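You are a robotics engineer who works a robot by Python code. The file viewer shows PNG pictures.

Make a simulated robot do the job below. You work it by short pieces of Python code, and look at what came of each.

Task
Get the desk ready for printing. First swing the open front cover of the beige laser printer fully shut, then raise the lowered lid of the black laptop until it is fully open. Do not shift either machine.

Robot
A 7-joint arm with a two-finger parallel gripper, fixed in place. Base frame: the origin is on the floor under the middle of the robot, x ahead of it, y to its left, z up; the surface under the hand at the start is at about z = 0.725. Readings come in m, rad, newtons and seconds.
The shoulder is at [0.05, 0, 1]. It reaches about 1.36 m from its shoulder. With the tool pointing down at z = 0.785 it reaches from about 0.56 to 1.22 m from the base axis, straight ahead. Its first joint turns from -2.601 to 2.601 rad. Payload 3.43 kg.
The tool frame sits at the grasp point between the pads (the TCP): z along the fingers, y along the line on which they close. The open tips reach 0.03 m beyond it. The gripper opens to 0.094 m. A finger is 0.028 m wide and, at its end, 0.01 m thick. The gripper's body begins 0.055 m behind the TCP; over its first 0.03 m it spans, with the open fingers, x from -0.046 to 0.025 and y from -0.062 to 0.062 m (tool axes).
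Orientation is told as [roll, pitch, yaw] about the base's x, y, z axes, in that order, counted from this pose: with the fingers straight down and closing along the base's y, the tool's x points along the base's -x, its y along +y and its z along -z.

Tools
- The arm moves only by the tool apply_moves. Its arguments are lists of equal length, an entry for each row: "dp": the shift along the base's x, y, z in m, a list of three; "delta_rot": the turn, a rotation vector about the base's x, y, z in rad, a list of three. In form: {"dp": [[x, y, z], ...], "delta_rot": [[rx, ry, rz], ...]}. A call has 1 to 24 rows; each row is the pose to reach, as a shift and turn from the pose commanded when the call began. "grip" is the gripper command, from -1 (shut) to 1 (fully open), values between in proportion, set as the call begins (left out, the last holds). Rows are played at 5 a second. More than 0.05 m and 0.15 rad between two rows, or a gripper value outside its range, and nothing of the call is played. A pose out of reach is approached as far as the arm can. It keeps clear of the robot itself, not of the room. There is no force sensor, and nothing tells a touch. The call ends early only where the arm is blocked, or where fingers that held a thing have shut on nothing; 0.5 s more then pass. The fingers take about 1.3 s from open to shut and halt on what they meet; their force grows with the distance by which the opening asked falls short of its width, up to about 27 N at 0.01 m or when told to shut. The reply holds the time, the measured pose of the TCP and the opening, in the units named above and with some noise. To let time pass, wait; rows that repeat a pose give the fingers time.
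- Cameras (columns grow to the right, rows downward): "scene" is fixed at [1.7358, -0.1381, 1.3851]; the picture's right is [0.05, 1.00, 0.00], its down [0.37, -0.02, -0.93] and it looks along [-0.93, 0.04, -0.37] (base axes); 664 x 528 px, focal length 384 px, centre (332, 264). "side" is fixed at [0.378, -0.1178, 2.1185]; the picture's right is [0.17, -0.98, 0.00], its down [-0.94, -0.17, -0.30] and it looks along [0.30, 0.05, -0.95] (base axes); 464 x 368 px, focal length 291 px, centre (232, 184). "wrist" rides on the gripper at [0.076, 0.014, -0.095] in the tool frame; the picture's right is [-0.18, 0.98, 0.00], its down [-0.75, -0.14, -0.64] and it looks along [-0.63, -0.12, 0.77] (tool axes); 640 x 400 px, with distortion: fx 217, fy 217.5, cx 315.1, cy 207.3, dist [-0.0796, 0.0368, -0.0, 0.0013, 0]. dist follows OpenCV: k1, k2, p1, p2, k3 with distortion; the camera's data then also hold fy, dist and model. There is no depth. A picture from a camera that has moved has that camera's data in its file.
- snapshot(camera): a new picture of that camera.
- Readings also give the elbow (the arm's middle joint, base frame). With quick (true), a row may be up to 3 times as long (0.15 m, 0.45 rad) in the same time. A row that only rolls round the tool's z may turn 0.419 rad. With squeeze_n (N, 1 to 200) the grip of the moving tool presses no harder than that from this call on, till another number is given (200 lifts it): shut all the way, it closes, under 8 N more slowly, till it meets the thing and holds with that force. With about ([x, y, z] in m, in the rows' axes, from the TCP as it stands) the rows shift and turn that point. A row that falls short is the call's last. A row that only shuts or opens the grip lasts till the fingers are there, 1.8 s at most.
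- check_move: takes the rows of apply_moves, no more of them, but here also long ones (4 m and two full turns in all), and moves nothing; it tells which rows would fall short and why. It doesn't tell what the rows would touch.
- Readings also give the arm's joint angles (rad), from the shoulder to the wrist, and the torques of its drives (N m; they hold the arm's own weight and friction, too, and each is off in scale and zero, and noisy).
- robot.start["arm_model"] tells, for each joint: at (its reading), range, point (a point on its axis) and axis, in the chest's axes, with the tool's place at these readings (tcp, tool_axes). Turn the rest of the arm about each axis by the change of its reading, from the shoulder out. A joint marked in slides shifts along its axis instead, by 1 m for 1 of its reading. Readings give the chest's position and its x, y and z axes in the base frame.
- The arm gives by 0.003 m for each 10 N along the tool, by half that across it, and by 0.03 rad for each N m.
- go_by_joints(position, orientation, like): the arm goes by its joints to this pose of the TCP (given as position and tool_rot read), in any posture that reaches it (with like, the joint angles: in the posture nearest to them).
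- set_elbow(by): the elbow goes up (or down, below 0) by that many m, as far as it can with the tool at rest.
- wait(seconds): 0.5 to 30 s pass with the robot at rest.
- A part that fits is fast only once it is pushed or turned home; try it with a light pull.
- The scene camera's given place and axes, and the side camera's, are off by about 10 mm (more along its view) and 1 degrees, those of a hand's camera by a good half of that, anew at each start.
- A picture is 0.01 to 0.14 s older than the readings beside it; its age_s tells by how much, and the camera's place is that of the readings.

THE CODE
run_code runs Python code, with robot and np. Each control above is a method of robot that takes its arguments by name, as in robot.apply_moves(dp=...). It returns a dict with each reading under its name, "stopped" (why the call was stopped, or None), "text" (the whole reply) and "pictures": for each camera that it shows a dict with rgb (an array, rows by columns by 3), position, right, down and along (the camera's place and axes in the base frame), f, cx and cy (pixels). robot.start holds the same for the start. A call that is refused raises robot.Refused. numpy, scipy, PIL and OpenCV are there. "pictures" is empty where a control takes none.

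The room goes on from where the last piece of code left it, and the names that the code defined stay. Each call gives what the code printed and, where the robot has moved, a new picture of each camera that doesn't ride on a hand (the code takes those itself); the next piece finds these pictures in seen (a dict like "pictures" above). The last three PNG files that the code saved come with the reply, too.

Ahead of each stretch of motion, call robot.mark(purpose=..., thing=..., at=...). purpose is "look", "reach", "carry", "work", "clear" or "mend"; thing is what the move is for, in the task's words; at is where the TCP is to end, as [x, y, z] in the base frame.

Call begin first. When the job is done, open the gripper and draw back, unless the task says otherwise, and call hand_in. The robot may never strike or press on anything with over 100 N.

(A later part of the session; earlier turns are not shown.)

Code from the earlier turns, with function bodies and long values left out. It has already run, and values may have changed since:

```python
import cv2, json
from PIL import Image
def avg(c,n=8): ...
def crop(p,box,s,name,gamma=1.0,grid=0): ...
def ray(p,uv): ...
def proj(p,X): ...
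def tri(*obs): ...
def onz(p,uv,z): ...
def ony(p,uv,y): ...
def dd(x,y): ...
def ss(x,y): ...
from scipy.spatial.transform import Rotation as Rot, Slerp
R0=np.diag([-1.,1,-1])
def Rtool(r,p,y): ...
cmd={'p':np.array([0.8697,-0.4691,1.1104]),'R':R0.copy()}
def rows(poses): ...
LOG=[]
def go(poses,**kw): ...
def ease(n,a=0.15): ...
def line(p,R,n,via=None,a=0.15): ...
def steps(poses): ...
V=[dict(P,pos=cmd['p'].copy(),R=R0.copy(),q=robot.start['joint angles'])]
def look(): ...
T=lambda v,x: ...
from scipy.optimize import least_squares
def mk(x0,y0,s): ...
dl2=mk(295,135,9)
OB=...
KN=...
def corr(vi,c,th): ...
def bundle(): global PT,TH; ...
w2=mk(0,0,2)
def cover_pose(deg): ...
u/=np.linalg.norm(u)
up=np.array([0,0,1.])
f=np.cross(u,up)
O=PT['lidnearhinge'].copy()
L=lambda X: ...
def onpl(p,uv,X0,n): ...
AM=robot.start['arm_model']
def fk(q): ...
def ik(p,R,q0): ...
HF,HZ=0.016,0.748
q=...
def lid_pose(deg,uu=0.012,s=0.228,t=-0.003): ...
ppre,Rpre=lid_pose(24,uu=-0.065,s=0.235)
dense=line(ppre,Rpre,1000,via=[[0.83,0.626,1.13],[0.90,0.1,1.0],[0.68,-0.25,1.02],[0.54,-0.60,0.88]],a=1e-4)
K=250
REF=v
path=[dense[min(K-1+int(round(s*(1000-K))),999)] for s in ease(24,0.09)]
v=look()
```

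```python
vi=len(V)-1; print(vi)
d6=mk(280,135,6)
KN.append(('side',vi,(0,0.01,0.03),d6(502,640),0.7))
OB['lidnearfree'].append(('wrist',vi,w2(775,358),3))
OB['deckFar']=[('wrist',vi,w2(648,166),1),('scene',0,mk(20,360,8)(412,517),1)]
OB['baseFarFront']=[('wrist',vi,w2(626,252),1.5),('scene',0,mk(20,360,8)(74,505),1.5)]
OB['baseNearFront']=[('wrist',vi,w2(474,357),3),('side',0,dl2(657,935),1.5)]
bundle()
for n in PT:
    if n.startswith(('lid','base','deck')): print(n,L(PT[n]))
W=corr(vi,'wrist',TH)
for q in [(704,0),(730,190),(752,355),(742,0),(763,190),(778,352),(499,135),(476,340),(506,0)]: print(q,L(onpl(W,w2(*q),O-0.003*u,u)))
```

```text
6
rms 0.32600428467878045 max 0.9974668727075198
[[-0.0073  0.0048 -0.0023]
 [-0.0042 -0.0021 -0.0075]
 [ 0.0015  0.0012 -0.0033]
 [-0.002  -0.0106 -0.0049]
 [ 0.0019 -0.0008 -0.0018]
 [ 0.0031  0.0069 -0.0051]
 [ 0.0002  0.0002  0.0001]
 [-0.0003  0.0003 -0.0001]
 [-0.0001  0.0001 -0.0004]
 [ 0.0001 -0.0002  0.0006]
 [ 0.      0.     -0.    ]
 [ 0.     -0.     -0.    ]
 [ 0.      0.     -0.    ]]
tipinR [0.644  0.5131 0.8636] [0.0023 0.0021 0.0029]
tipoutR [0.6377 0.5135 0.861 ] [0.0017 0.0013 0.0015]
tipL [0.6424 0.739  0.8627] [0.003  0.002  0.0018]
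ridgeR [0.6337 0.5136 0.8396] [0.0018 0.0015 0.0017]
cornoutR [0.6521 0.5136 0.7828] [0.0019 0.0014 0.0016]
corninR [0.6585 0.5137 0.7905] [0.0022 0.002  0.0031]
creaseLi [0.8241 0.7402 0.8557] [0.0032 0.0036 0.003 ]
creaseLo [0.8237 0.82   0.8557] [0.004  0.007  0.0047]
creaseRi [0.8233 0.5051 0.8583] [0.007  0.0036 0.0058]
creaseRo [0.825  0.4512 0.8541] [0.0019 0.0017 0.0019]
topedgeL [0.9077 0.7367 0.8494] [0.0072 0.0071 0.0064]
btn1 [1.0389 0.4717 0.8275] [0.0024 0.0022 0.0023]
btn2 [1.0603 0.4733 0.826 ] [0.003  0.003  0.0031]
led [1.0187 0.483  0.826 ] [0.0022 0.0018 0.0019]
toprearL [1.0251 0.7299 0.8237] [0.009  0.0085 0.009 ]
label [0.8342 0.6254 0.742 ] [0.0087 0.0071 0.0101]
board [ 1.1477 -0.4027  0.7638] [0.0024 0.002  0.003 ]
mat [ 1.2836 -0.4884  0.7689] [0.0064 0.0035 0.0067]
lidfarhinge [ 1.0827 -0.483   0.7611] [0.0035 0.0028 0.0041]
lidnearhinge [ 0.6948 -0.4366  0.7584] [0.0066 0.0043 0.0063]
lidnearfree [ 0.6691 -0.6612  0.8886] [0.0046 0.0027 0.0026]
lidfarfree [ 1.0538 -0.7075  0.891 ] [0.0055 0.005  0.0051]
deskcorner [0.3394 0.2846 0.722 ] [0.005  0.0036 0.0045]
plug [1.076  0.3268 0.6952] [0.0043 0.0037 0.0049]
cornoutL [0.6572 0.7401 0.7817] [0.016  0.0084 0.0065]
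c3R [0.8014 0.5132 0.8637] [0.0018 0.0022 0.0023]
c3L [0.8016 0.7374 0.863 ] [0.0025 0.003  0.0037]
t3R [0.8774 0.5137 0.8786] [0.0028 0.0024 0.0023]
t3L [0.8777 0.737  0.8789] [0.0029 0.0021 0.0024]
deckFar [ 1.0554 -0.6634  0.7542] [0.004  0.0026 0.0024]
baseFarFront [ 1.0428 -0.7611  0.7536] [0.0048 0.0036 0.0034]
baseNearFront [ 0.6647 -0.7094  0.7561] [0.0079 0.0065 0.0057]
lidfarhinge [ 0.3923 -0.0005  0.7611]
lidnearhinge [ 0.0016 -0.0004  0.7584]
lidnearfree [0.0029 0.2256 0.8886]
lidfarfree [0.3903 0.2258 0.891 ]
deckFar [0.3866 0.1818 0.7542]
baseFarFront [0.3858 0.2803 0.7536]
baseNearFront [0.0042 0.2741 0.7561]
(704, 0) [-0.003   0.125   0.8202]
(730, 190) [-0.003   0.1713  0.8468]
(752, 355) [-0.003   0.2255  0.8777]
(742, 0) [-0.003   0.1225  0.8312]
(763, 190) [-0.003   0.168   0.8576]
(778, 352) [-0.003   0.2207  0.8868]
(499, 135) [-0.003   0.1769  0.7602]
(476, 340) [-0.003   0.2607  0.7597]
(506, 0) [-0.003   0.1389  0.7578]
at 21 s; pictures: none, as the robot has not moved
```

```python
path=[lid_pose(24,uu=-0.055,s=0.2345),lid_pose(24.2,uu=-0.032,s=0.233),lid_pose(24.8,uu=-0.008,s=0.231),lid_pose(26,uu=0.008,s=0.23),lid_pose(27.5,uu=0.014,s=0.23)]
print(steps(path)); go(path)
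LP=lambda d: lid_pose(d,uu=0.014,s=0.23)
robot.mark(purpose='work',thing='lid of the laptop',at=list(map(float,LP(130)[0])))
path=[LP(d) for d in [29,31.5,35,39,42.5,44.5]]
go(path)
v=look()
crop(v['wrist'],(0,0,640,400),2,'a.png',0.7,40)
crop(v['scene'],(10,220,290,460),4,'b.png',0.6,20)
crop(v['side'],(280,135,430,320),6,'c.png',0.6,20)
def shift(a,b,box):
    g=lambda p: cv2.GaussianBlur(np.sqrt(p['rgb'].astype(np.float32).mean(2)),(0,0),0.8)
    A,B=g(a),g(b);x0,y0,x1,y1=box
    M=np.array([[1,0,x0],[0,1,y0]],np.float32)
    try: cc,M=cv2.findTransformECC(A[y0:y1,x0:x1].copy(),B,M,cv2.MOTION_TRANSLATION,(3,100,1e-6),None,1)
    except Exception as e: return np.array([99,99,0])
    return np.array([M[0,2]-x0,M[1,2]-y0,cc])
print(shift(REF['scene'],v['scene'],(22,408,70,436)))
```

```text
(np.float64(0.024202843304498473), 0.026431175488523865)
time_s: 22.3
position: [0.6786, -0.6588, 0.8522]
tool_rot: [1.318, -0.471, -1.467]
opening: 0.0
joint angles: [0.984, 1.44, 0.133, 0.161, 1.388, -0.96, -0.485]
joint torques: [-1.41, 24.18, -4.78, -6.76, 0.77, 0.08, -0.22]
elbow: [0.4312, -0.5699, 0.9103]
joints allow a turn about the tool's z of: [3.491, -2.443]
chest position: [-0.0, -0.0003, 0.9993]
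chest axes: [[1.0, 0.0, 0.0], [0.0, 1.0, 0.0], [0.0, 0.0, 1.0]]
stopped None err [-0.0021 -0.0005  0.0007]
time_s: 23.9
position: [0.6847, -0.6217, 0.9055]
tool_rot: [1.314, -0.763, -1.505]
opening: 0.0
joint angles: [0.937, 1.494, 0.108, 0.136, 1.388, -0.82, -0.71]
joint torques: [-7.67, 24.77, -7.94, -9.63, 0.97, -0.56, -0.16]
elbow: [0.4316, -0.5182, 0.9505]
joints allow a turn about the tool's z of: [3.665, -2.269]
chest position: [-0.0, -0.0005, 0.9993]
chest axes: [[1.0, 0.0, 0.0], [0.0, 1.0, 0.0003], [0.0, -0.0003, 1.0]]
stopped None err [-0.0007 -0.0023 -0.0016]
[ 0.0036 -0.0168  0.9998]
at 24 s; pictures: scene, side, a.png, b.png, c.png
```

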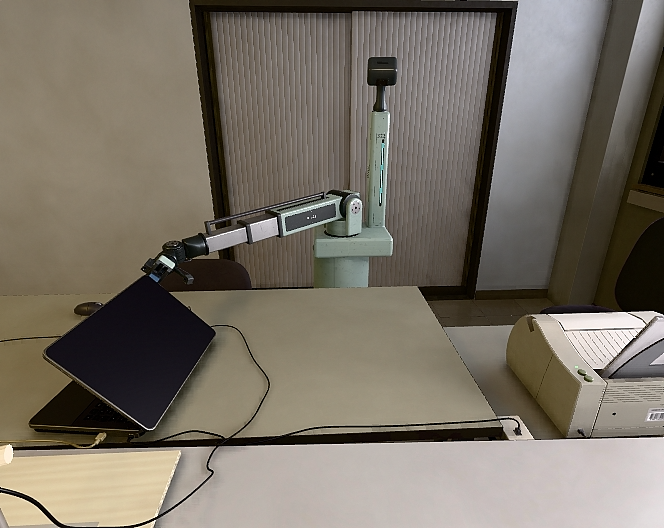

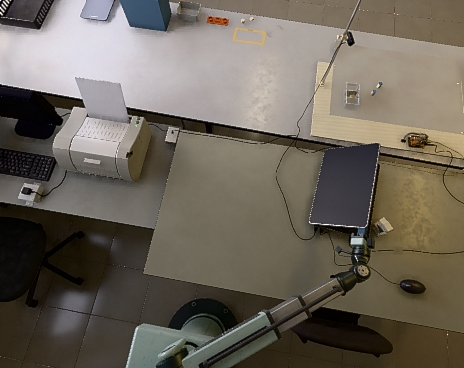

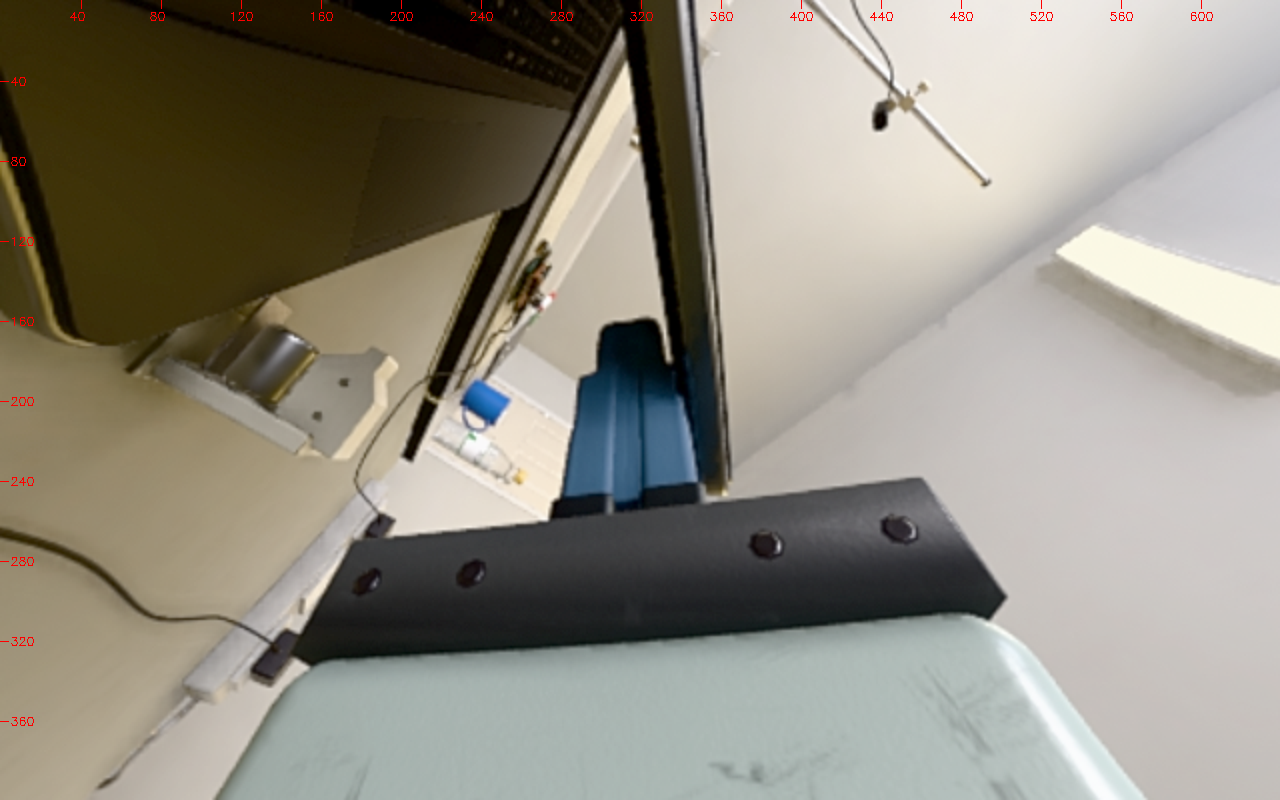

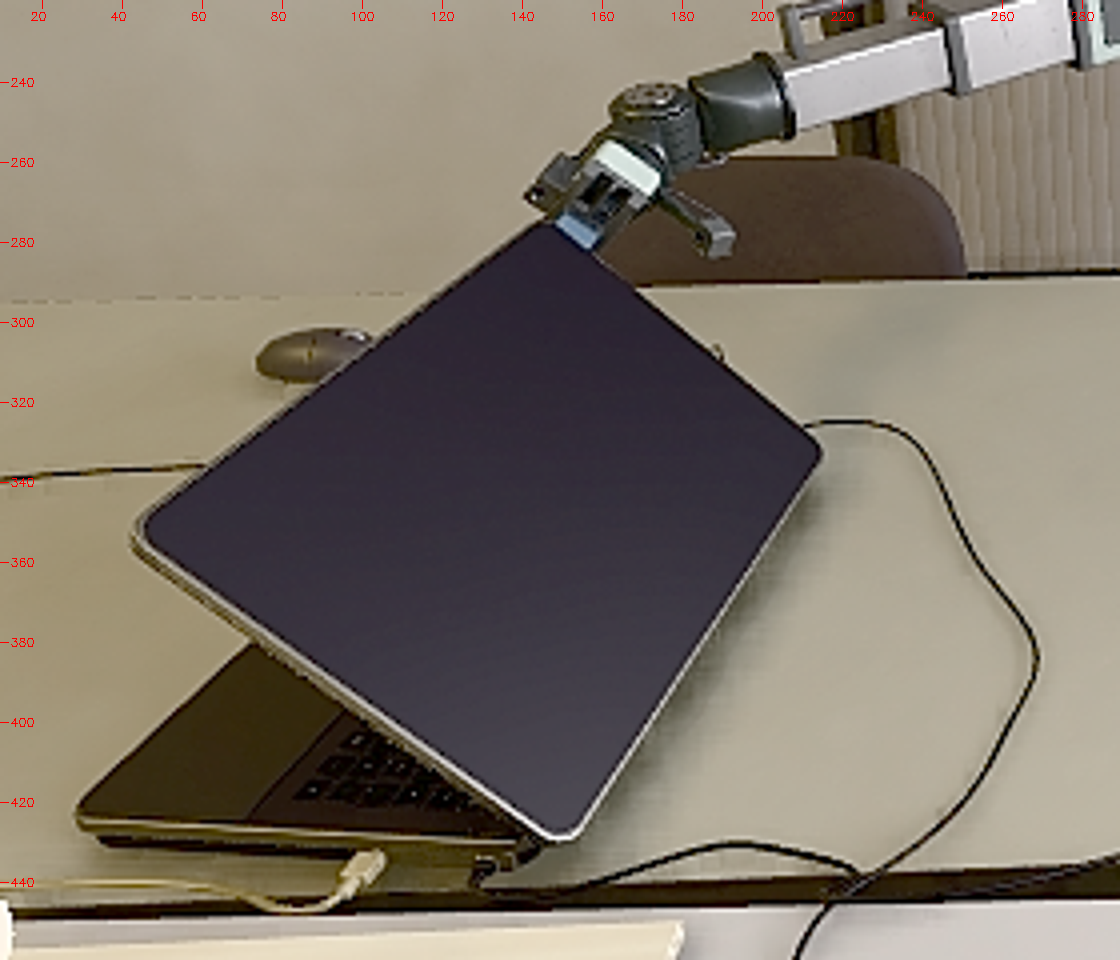

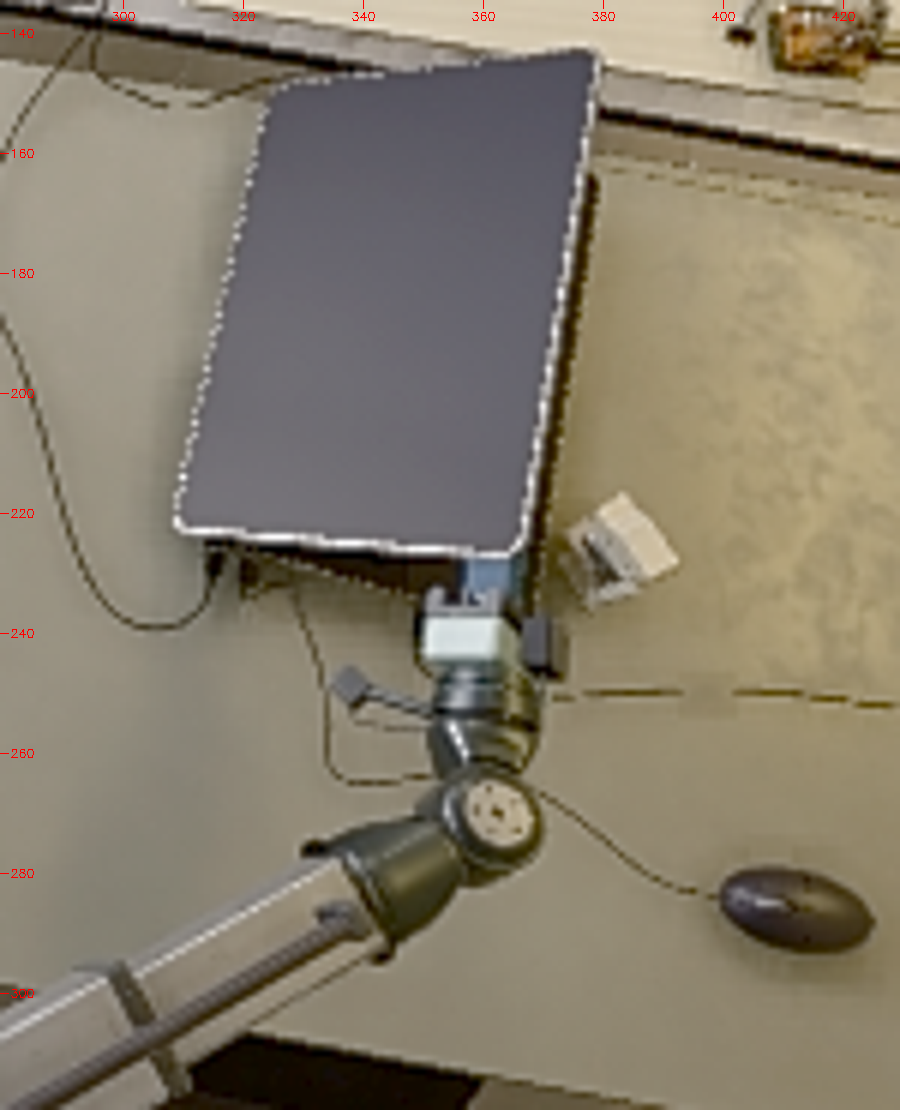

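```python
def tile(ps,boxes,s,name,gamma=0.55):
    rowsim=[]
    for p in ps:
        r=[]
        for b in boxes:
            crop(p,b,s,'/tmp/t.png',gamma,5); r.append(np.array(Image.open('/tmp/t.png')))
        rowsim.append(np.hstack(r))
    Image.fromarray(np.vstack(rowsim)).save(name)
tile([REF['scene'],v['scene']],[(128,412,163,442),(190,316,225,346)],16,'a.png')
Sc,Dc=corr(0,'scene',TH),corr(0,'side',TH)
def edge(p,a,b,w=3):
    g=p['rgb'].astype(np.float32).mean(2);a=np.array(a,float);b=np.array(b,float);d=(b-a)/np.linalg.norm(b-a);n=np.array([-d[1],d[0]]);out=[]
    from scipy.ndimage import map_coordinates
    for t in np.linspace(0,1,40):
        c=a+t*(b-a);k=np.linspace(-w,w,61);pr=map_coordinates(g,[c[1]+k*n[1],c[0]+k*n[0]],order=1)
        m=(pr[:6].mean()+pr[-6:].mean())/2;i=np.argmin(np.abs(pr-m));out.append(c+k[i]*n)
    return np.array(out)
s4=mk(10,220,4)
lines=[]
for p,a,b in [(REF['scene'],s4(590,322),s4(790,422)),(v['scene'],s4(620,275),s4(795,415))]:
    E=np.array([L(onpl(Sc,e,O-0.002*u,u)) for e in edge(p,a,b)])[:,1:]
    k=np.polyfit(E[:,0],E[:,1],1);print(np.degrees(np.arctan(k[0])),k[1]);lines.append(k)
print(L(tri((Sc,s4(137,530)),(Dc,d6(597,50)))[0]),L(tri((Sc,s4(88,612)),(Dc,d6(616,94)))[0]))
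W=corr(len(V)-1,'wrist',TH)
for q in [(645,0),(665,200),(688,360),(706,492),(698,0),(714,250),(731,470)]: print(q,L(onpl(W,w2(*q),O-0.001*u,u)))
```

```text
30.09258924712797 0.7594736596853563
45.88892838333874 0.7540695026310512
[0.391  0.1855 0.9426] [0.3908 0.2258 0.8914]
(645, 0) [-0.001   0.1123  0.8589]
(665, 200) [-0.001   0.1332  0.8786]
(688, 360) [-0.001   0.1561  0.9025]
(706, 492) [-0.001   0.1835  0.9308]
(698, 0) [-0.001   0.1079  0.8658]
(714, 250) [-0.001   0.1347  0.8917]
(731, 470) [-0.001   0.1733  0.9305]
at 24 s; pictures: t.png, a.png
```

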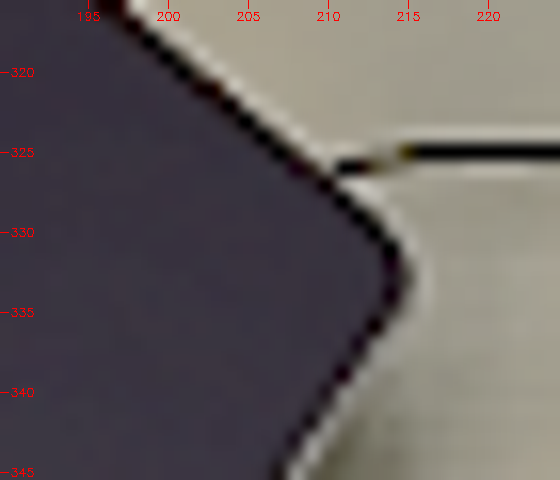

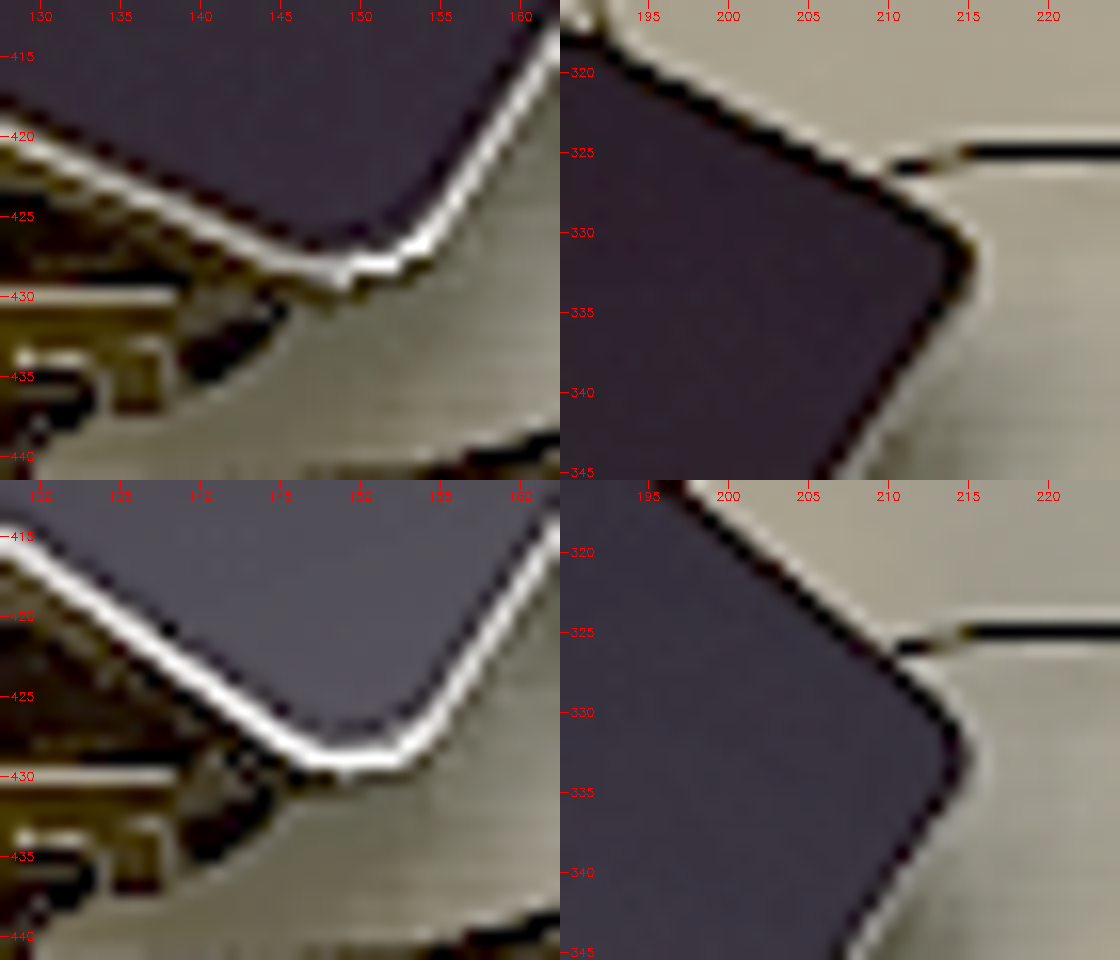

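```python
HF,HZ=0.015,0.761
LP=lambda d: lid_pose(d,uu=0.014,s=0.2212,t=-0.0183)
print(LP(45.9)[0]-cmd['p'])
path=[LP(d) for d in [48,52,57,62.5,68,73.5,79,84.5,89.5,94,97,98.5]]
print(steps(path)); print(robot.check_move(**rows(path))['text'])
go(path)
v=look()
crop(v['wrist'],(0,0,640,400),2,'a.png',0.7,40)
crop(v['scene'],(10,200,310,460),4,'b.png',0.6,20)
crop(v['side'],(260,115,430,300),6,'c.png',0.6,20)
print(shift(REF['scene'],v['scene'],(22,408,70,436)))
```

```text
[0.     0.0001 0.    ]
(np.float64(0.02129803760414761), 0.09840815892760844)
every row is in reach
time_s: 26.6
position: [0.7079, -0.4415, 0.9827]
tool_rot: [-2.046, -1.411, 1.874]
opening: 0.0
joint angles: [0.726, 1.52, 0.045, 0.072, 1.787, -0.572, -1.923]
joint torques: [-5.01, 18.06, -2.57, -5.62, 0.15, -0.42, -0.27]
elbow: [0.4391, -0.3429, 0.973]
joints allow a turn about the tool's z of: [4.887, -1.047]
chest position: [-0.0001, -0.0004, 0.9993]
chest axes: [[1.0, 0.0, 0.0001], [0.0, 1.0, 0.0001], [-0.0001, -0.0001, 1.0]]
stopped None err [ 0.0009 -0.0026  0.0002]
[ 0.0284 -0.0344  0.9995]
at 27 s; pictures: scene, side, a.png, b.png, c.png
```

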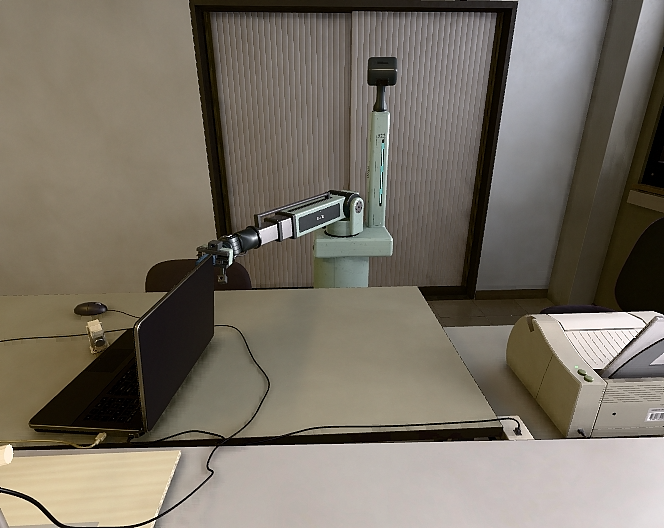

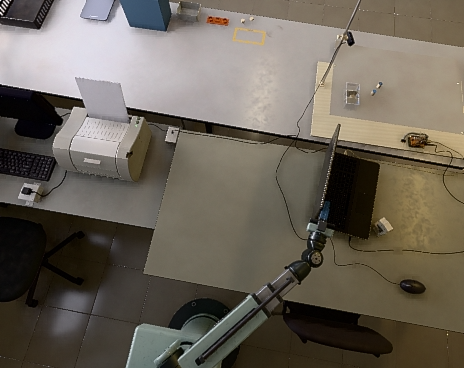

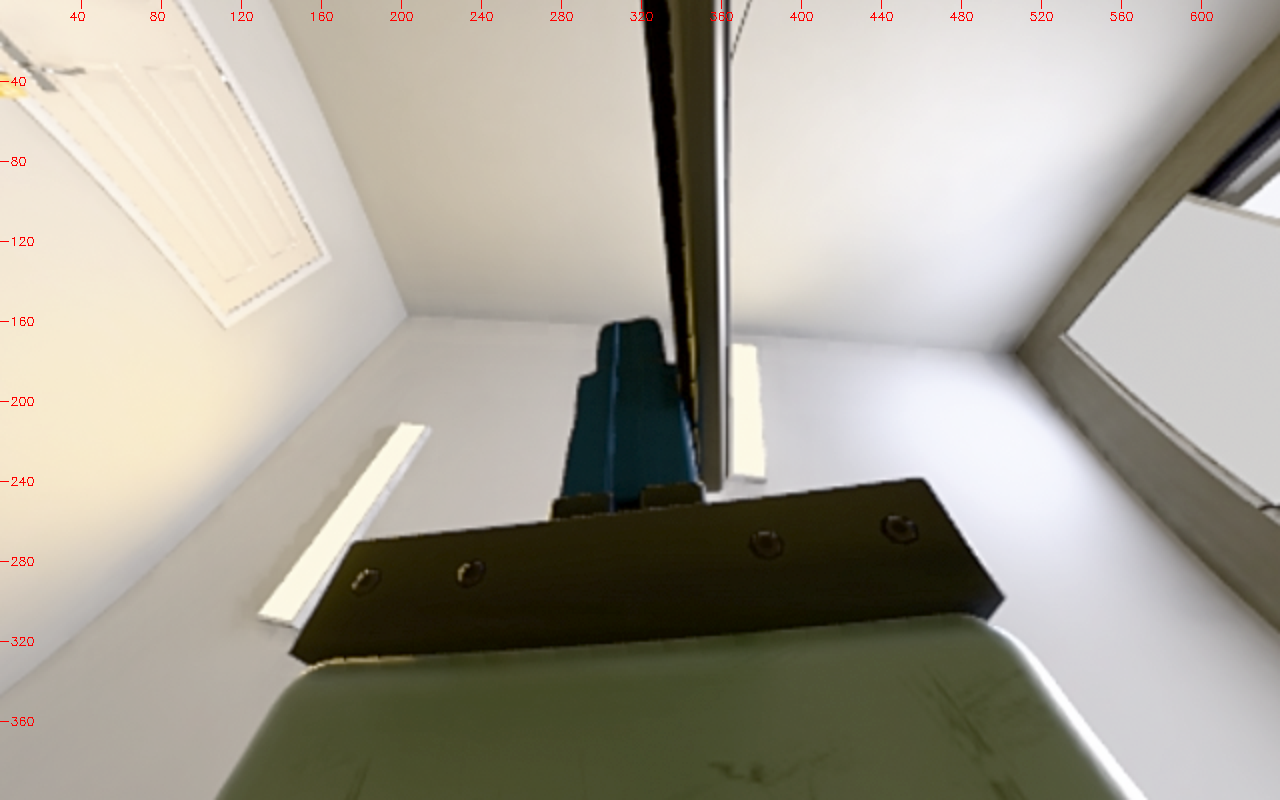

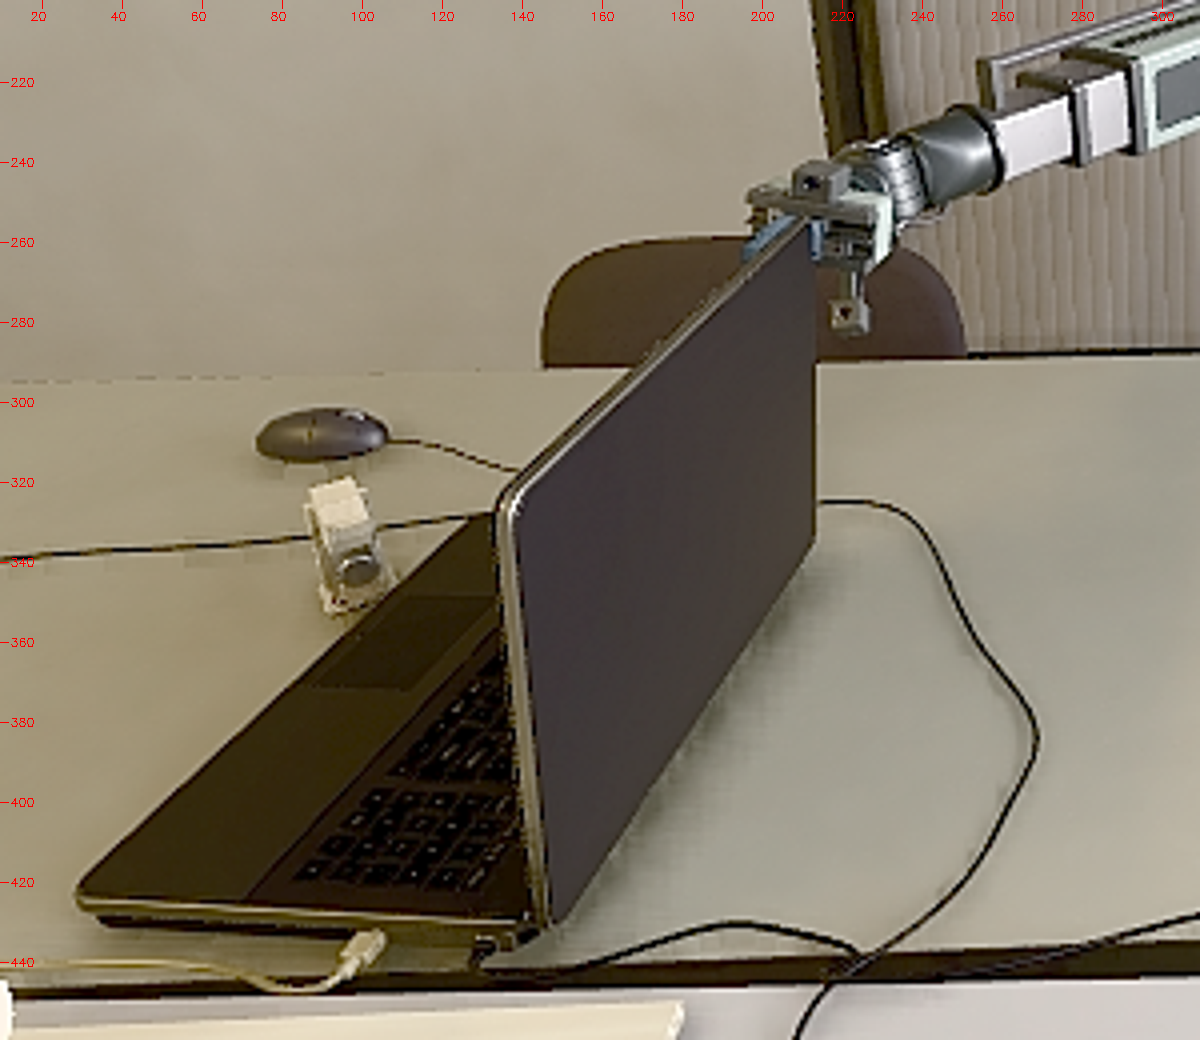

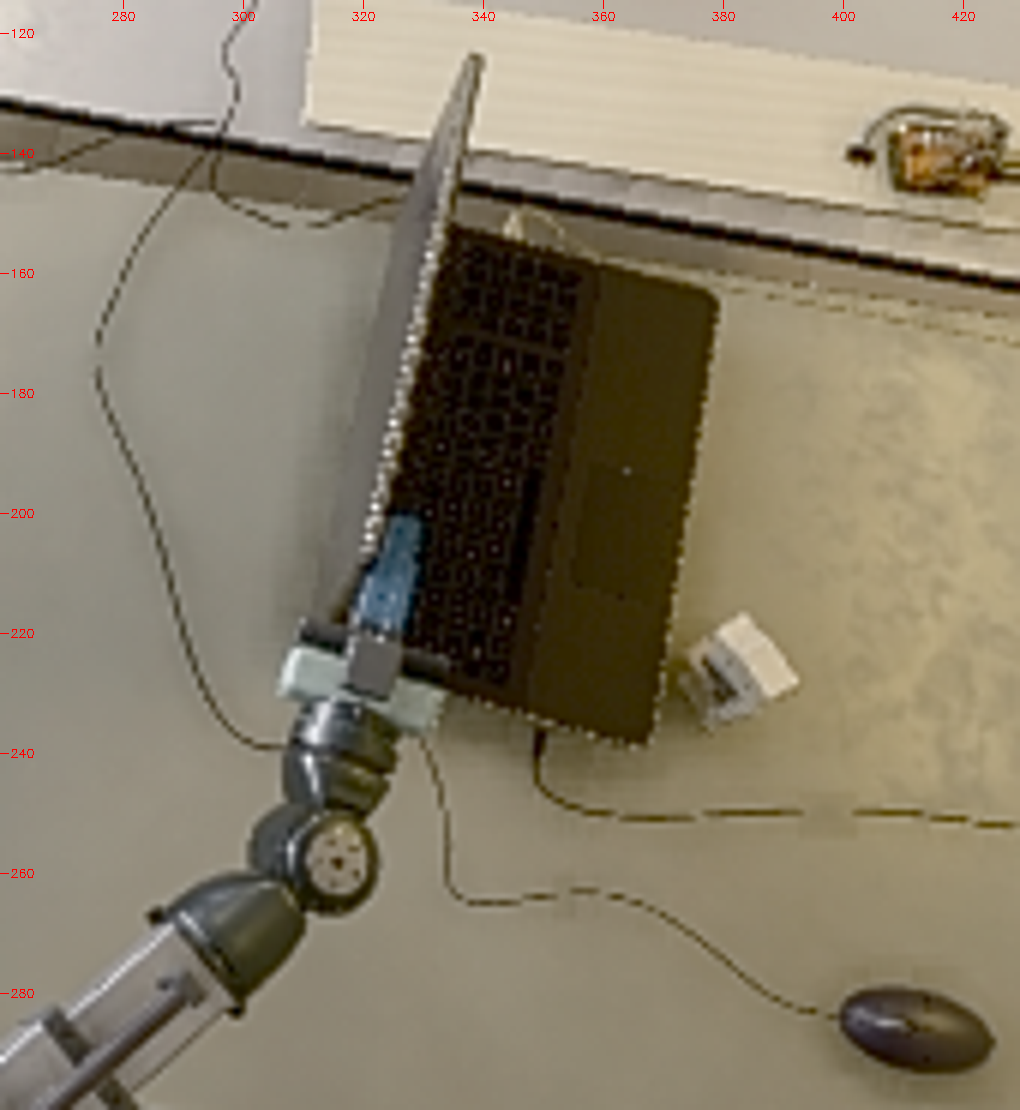

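```python
q=np.array(LOG[-1]['joint angles'])
for d in range(100,181,10):
    q=ik(*LP(d),q);print(d,q)
REF2=v
def lidangle(p):
    return None
deg=98.5
def probe(d):
    r=robot.apply_moves(**rows([LP(d)])); cmd['p'],cmd['R']=LP(d); LOG.append(r)
    s,dn=avg('scene',3),avg('side',3)
    a=shift(REF2['scene'],s,(22,408,70,436)); b=shift(REF2['side'],dn,(352,226,373,245))
    e=np.array(r['position'])-cmd['p']; n=-f*np.sin(np.radians(d))+up*np.cos(np.radians(d))
    print(d,r['time_s'],'lag',round(-e@n,4),r['joint torques'],a,b,r['stopped'])
    return np.abs(a[:2]).max()>0.25 or np.abs(b[:2]).max()>0.2 or -e@n>0.0055 or r['joint torques'][5]<-1.2 or r['stopped']
while deg<140:
    deg+=3.5
    if probe(deg): break
v=look()
crop(v['wrist'],(0,0,640,400),2,'a.png',0.7,40)
crop(v['scene'],(10,200,310,460),4,'b.png',0.6,20)
crop(v['side'],(250,115,420,300),6,'c.png',0.6,20)
```

```text
100 [ 0.7168  1.5161  0.0426  0.0696  1.8013 -0.5731 -1.9658]
110 [ 0.6676  1.5008  0.0333  0.0603  1.8517 -0.5445 -2.1942]
120 [ 0.6182  1.4746  0.0256  0.0526  1.9209 -0.5208 -2.4446]
130 [ 0.5706  1.4378  0.0198  0.0468  2.0078 -0.5055 -2.715 ]
140 [ 0.5273  1.3916  0.0162  0.0432  2.1062 -0.5013 -2.9985]
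150 [ 0.4903  1.338   0.0151  0.0421  2.2056 -0.5098 -3.284 ]
160 [ 0.4616  1.2797  0.0165  0.0435  2.2941 -0.5303 -3.5594]
170 [ 0.4428  1.2196  0.0203  0.0473  2.3632 -0.5601 -3.8163]
180 [ 0.4347  1.1606  0.0263  0.0533  2.4091 -0.5957 -4.0511]
102.0 27.1 lag 0.003 [-3.89, 17.31, -2.59, -6.7, 0.23, -0.26, -0.21] [-0.0131 -0.0057  0.9999] [ 0.0073 -0.0114  0.9999] None
105.5 27.8 lag 0.0013 [-4.64, 18.15, -3.34, -5.53, 0.18, -0.49, -0.24] [-0.0067 -0.0123  0.9999] [ 0.015  -0.0132  0.9996] None
109.0 28.5 lag 0.0016 [-3.86, 17.63, -2.14, -5.07, 0.09, -0.17, -0.27] [-0.01   -0.0104  0.9999] [-0.0249  0.0113  0.9994] None
112.5 29.1 lag 0.0012 [-4.11, 18.16, -2.38, -6.68, 0.09, -0.17, -0.25] [-0.0049 -0.0103  0.9999] [0.0084 0.033  0.9989] None
116.0 29.8 lag 0.0021 [-4.59, 19.08, -6.0, -7.9, 0.4, -0.43, -0.22] [-0.0234  0.0053  0.9999] [0.0017 0.062  0.9988] None
119.5 30.4 lag 0.0022 [-3.39, 17.66, -2.82, -4.54, 0.21, -0.18, -0.05] [-0.0103  0.0273  0.9999] [0.0323 0.0528 0.9993] None
123.0 31.0 lag 0.0011 [-2.82, 16.68, -4.9, -7.71, 0.42, -0.37, -0.23] [-0.0241  0.0241  0.9998] [0.0277 0.0427 0.9992] None
126.5 31.7 lag 0.0012 [-3.67, 16.82, -4.43, -5.81, 0.13, -0.4, -0.19] [-0.0241  0.028   0.9998] [0.0194 0.0821 0.999 ] None
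130.0 32.2 lag -0.0005 [-2.7, 16.53, -6.2, -8.12, 0.36, -0.41, -0.1] [-0.0266  0.0284  0.9998] [0.0058 0.0679 0.9992] None
133.5 32.9 lag 0.0014 [-6.34, 14.36, -7.7, -9.97, 0.02, -0.51, -0.35] [-0.3218 -0.9442  0.995 ] [ 0.2534 -0.075   0.9925] None
at 33 s; pictures: scene, side, a.png, b.png, c.png
```

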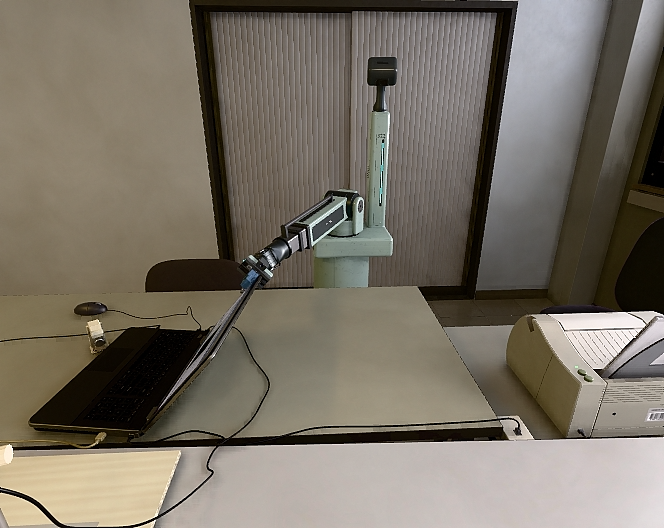

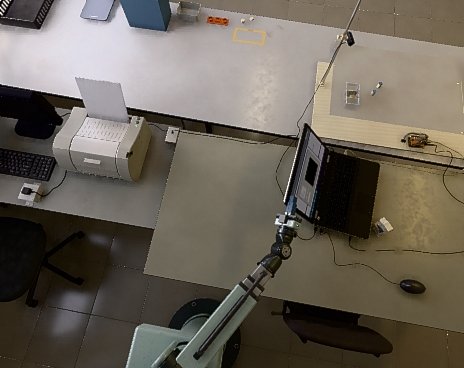

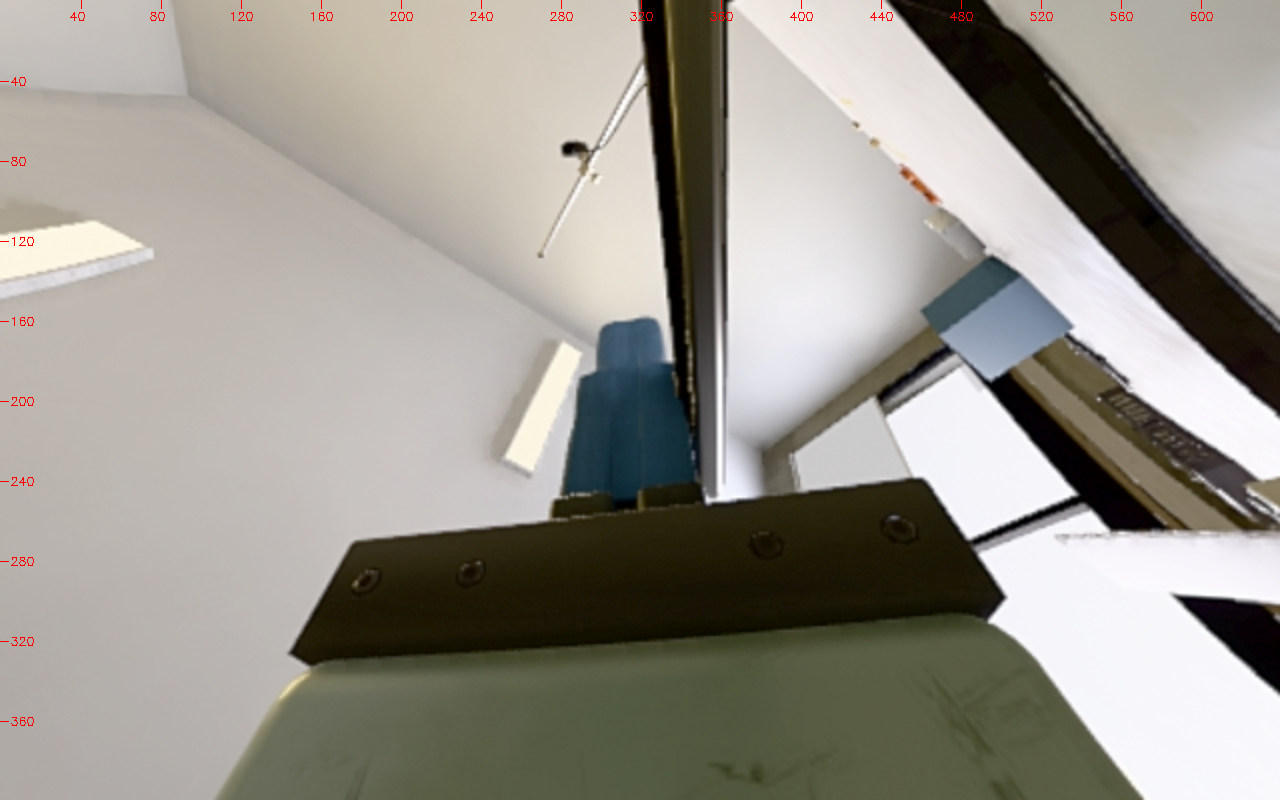

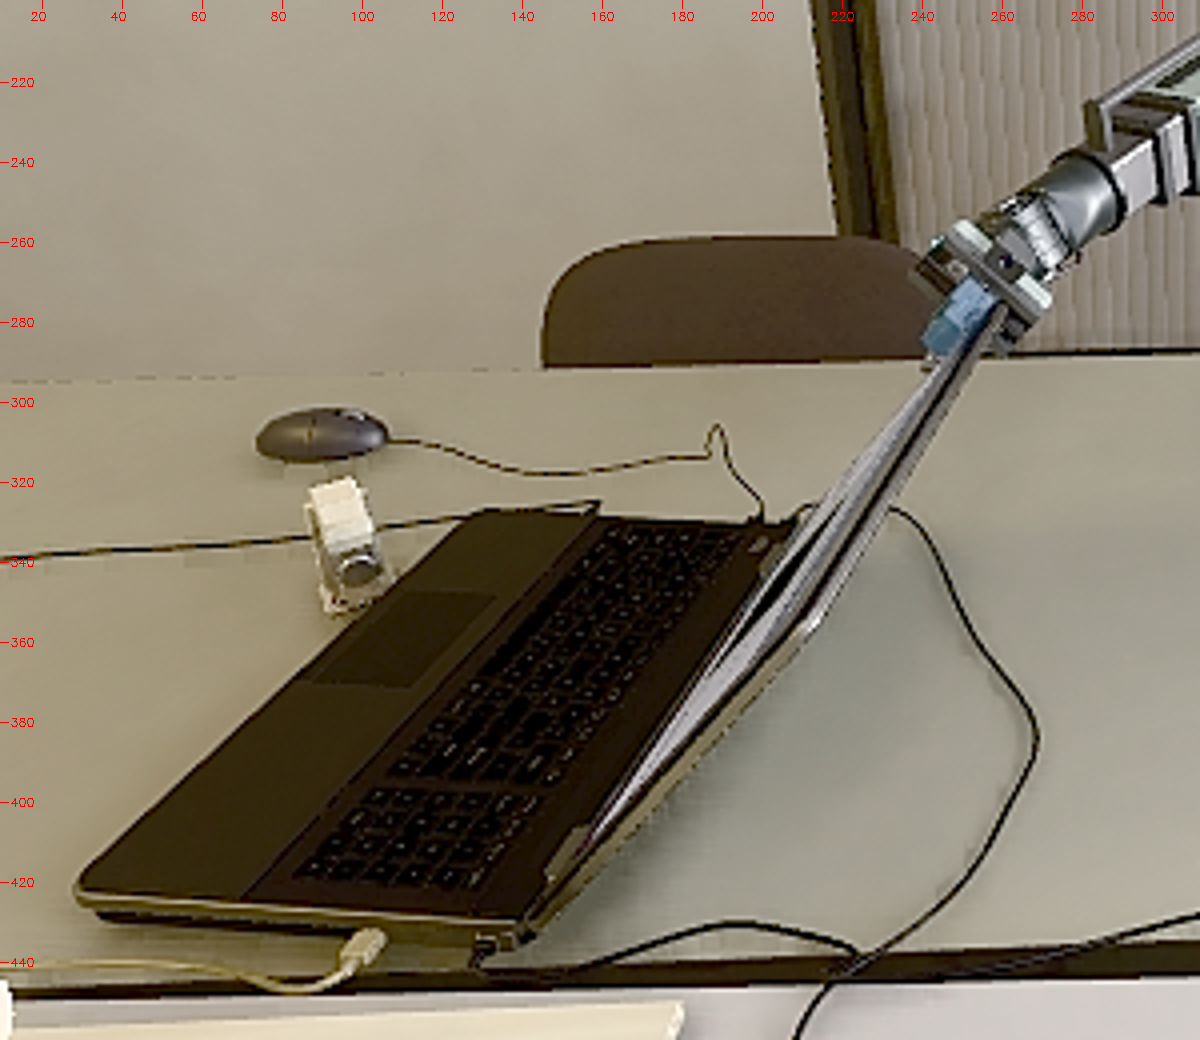

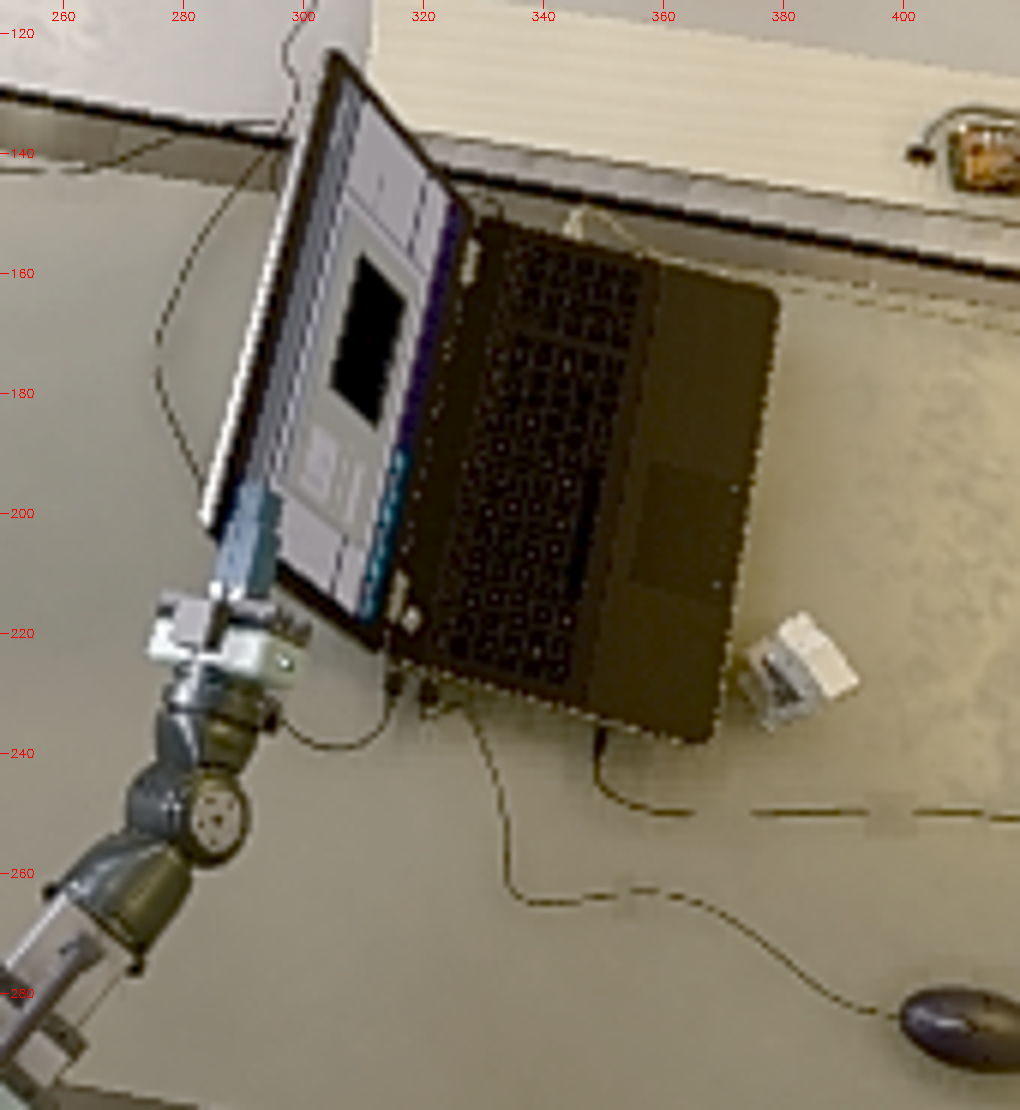

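```python
ATSTOP=v
first=[LP(132.8),LP(131.6),lid_pose(129,uu=0.013,s=0.222,t=-0.0183)]
keep=dict(cmd); cmd['p'],cmd['R']=first[-1]
pe=np.array([0.61,-0.42,1.07])
rest=line(pe,LP(122)[1],7,via=[cmd['p']+np.array([-0.015,-0.045,0.045])],a=0.25)
cmd.update(keep); path=first+rest
print(steps(path)); print(robot.check_move(**rows(path))['text'])
robot.mark(purpose='clear',thing='lid of the laptop',at=list(map(float,pe)))
# opening fingers move 47 mm towards the lid: see how much room there is row by row
n=-f*np.sin(np.radians(132))+up*np.cos(np.radians(132))
for p,R in path: print(L(p+0.03*R[:,2]),round((LP(132)[0]-p)@n,4))
```

```text
(np.float64(0.03655420494094974), 0.04537856055185284)
every row is in reach
[ 0.0439 -0.1221  0.9383] -0.0031
[ 0.0439 -0.1184  0.9412] 0.0015
[ 0.0429 -0.1106  0.9477] 0.0116
[ 0.0409 -0.1033  0.9549] 0.0218
[ 0.0312 -0.0833  0.976 ] 0.0508
[ 0.0144 -0.062   1.0005] 0.083
[-0.0057 -0.0428  1.0243] 0.1131
[-0.028  -0.0251  1.0474] 0.1416
[-0.0477 -0.0112  1.0663] 0.1646
[-0.0547 -0.0066  1.0726] 0.1722
at 33 s; pictures: scene, side
```

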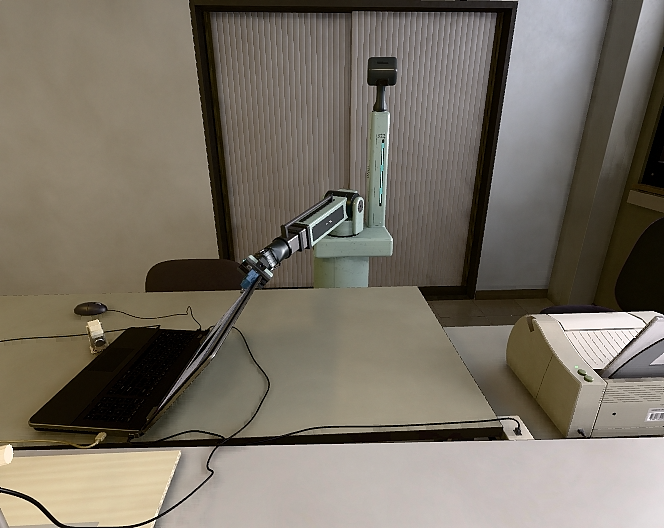

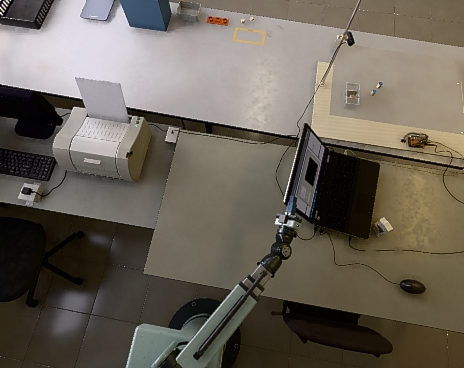

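```python
go([LP(132.6),LP(131),lid_pose(128,uu=0.013,s=0.222,t=-0.0183)])
v=look()
print('base',shift(REF2['scene'],v['scene'],(22,408,70,436)),shift(REF2['side'],v['side'],(352,226,373,245)),shift(V[0]['scene'],v['scene'],(22,408,70,436)))
print('lid top vs pressed',shift(ATSTOP['scene'],v['scene'],(203,345,225,370)),shift(ATSTOP['side'],v['side'],(302,152,320,188)))
Sc,Dc=corr(0,'scene',TH),corr(0,'side',TH)
for d in (131,132):
    th=np.radians(d);X=O+0.39*u+HF*f+HZ*up+0.246*(f*np.cos(th)+up*np.sin(th));print(d,proj(Sc,X),proj(Dc,X))
crop(v['scene'],(10,200,310,460),4,'b.png',0.6,20)
```

```text
time_s: 33.8
position: [0.7194, -0.3318, 0.9481]
tool_rot: [-1.713, -0.9, 1.569]
opening: 0.0
joint angles: [0.581, 1.447, 0.021, 0.045, 1.986, -0.513, -2.658]
joint torques: [-2.03, 18.28, -4.31, -6.06, 0.3, -0.16, -0.15]
elbow: [0.4381, -0.2549, 0.9423]
joints allow a turn about the tool's z of: [5.585, -0.349]
chest position: [-0.0, -0.0002, 0.9993]
chest axes: [[1.0, 0.0001, 0.0], [-0.0001, 1.0, -0.0001], [0.0, 0.0001, 1.0]]
stopped None err [0.0006 0.0001 0.0009]
base [-0.0258  0.0136  0.9998] [0.0242 0.0434 0.999 ] [ 0.0188 -0.0266  0.9994]
lid top vs pressed [-1.7821 -0.8576  0.9239] [ 0.4479 -0.0598  0.9952]
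131 [[208.0706 355.7155]] [[305.8604 123.6816]]
132 [[209.8942 357.0181]] [[305.0134 123.8199]]
at 34 s; pictures: scene, side, b.png
```

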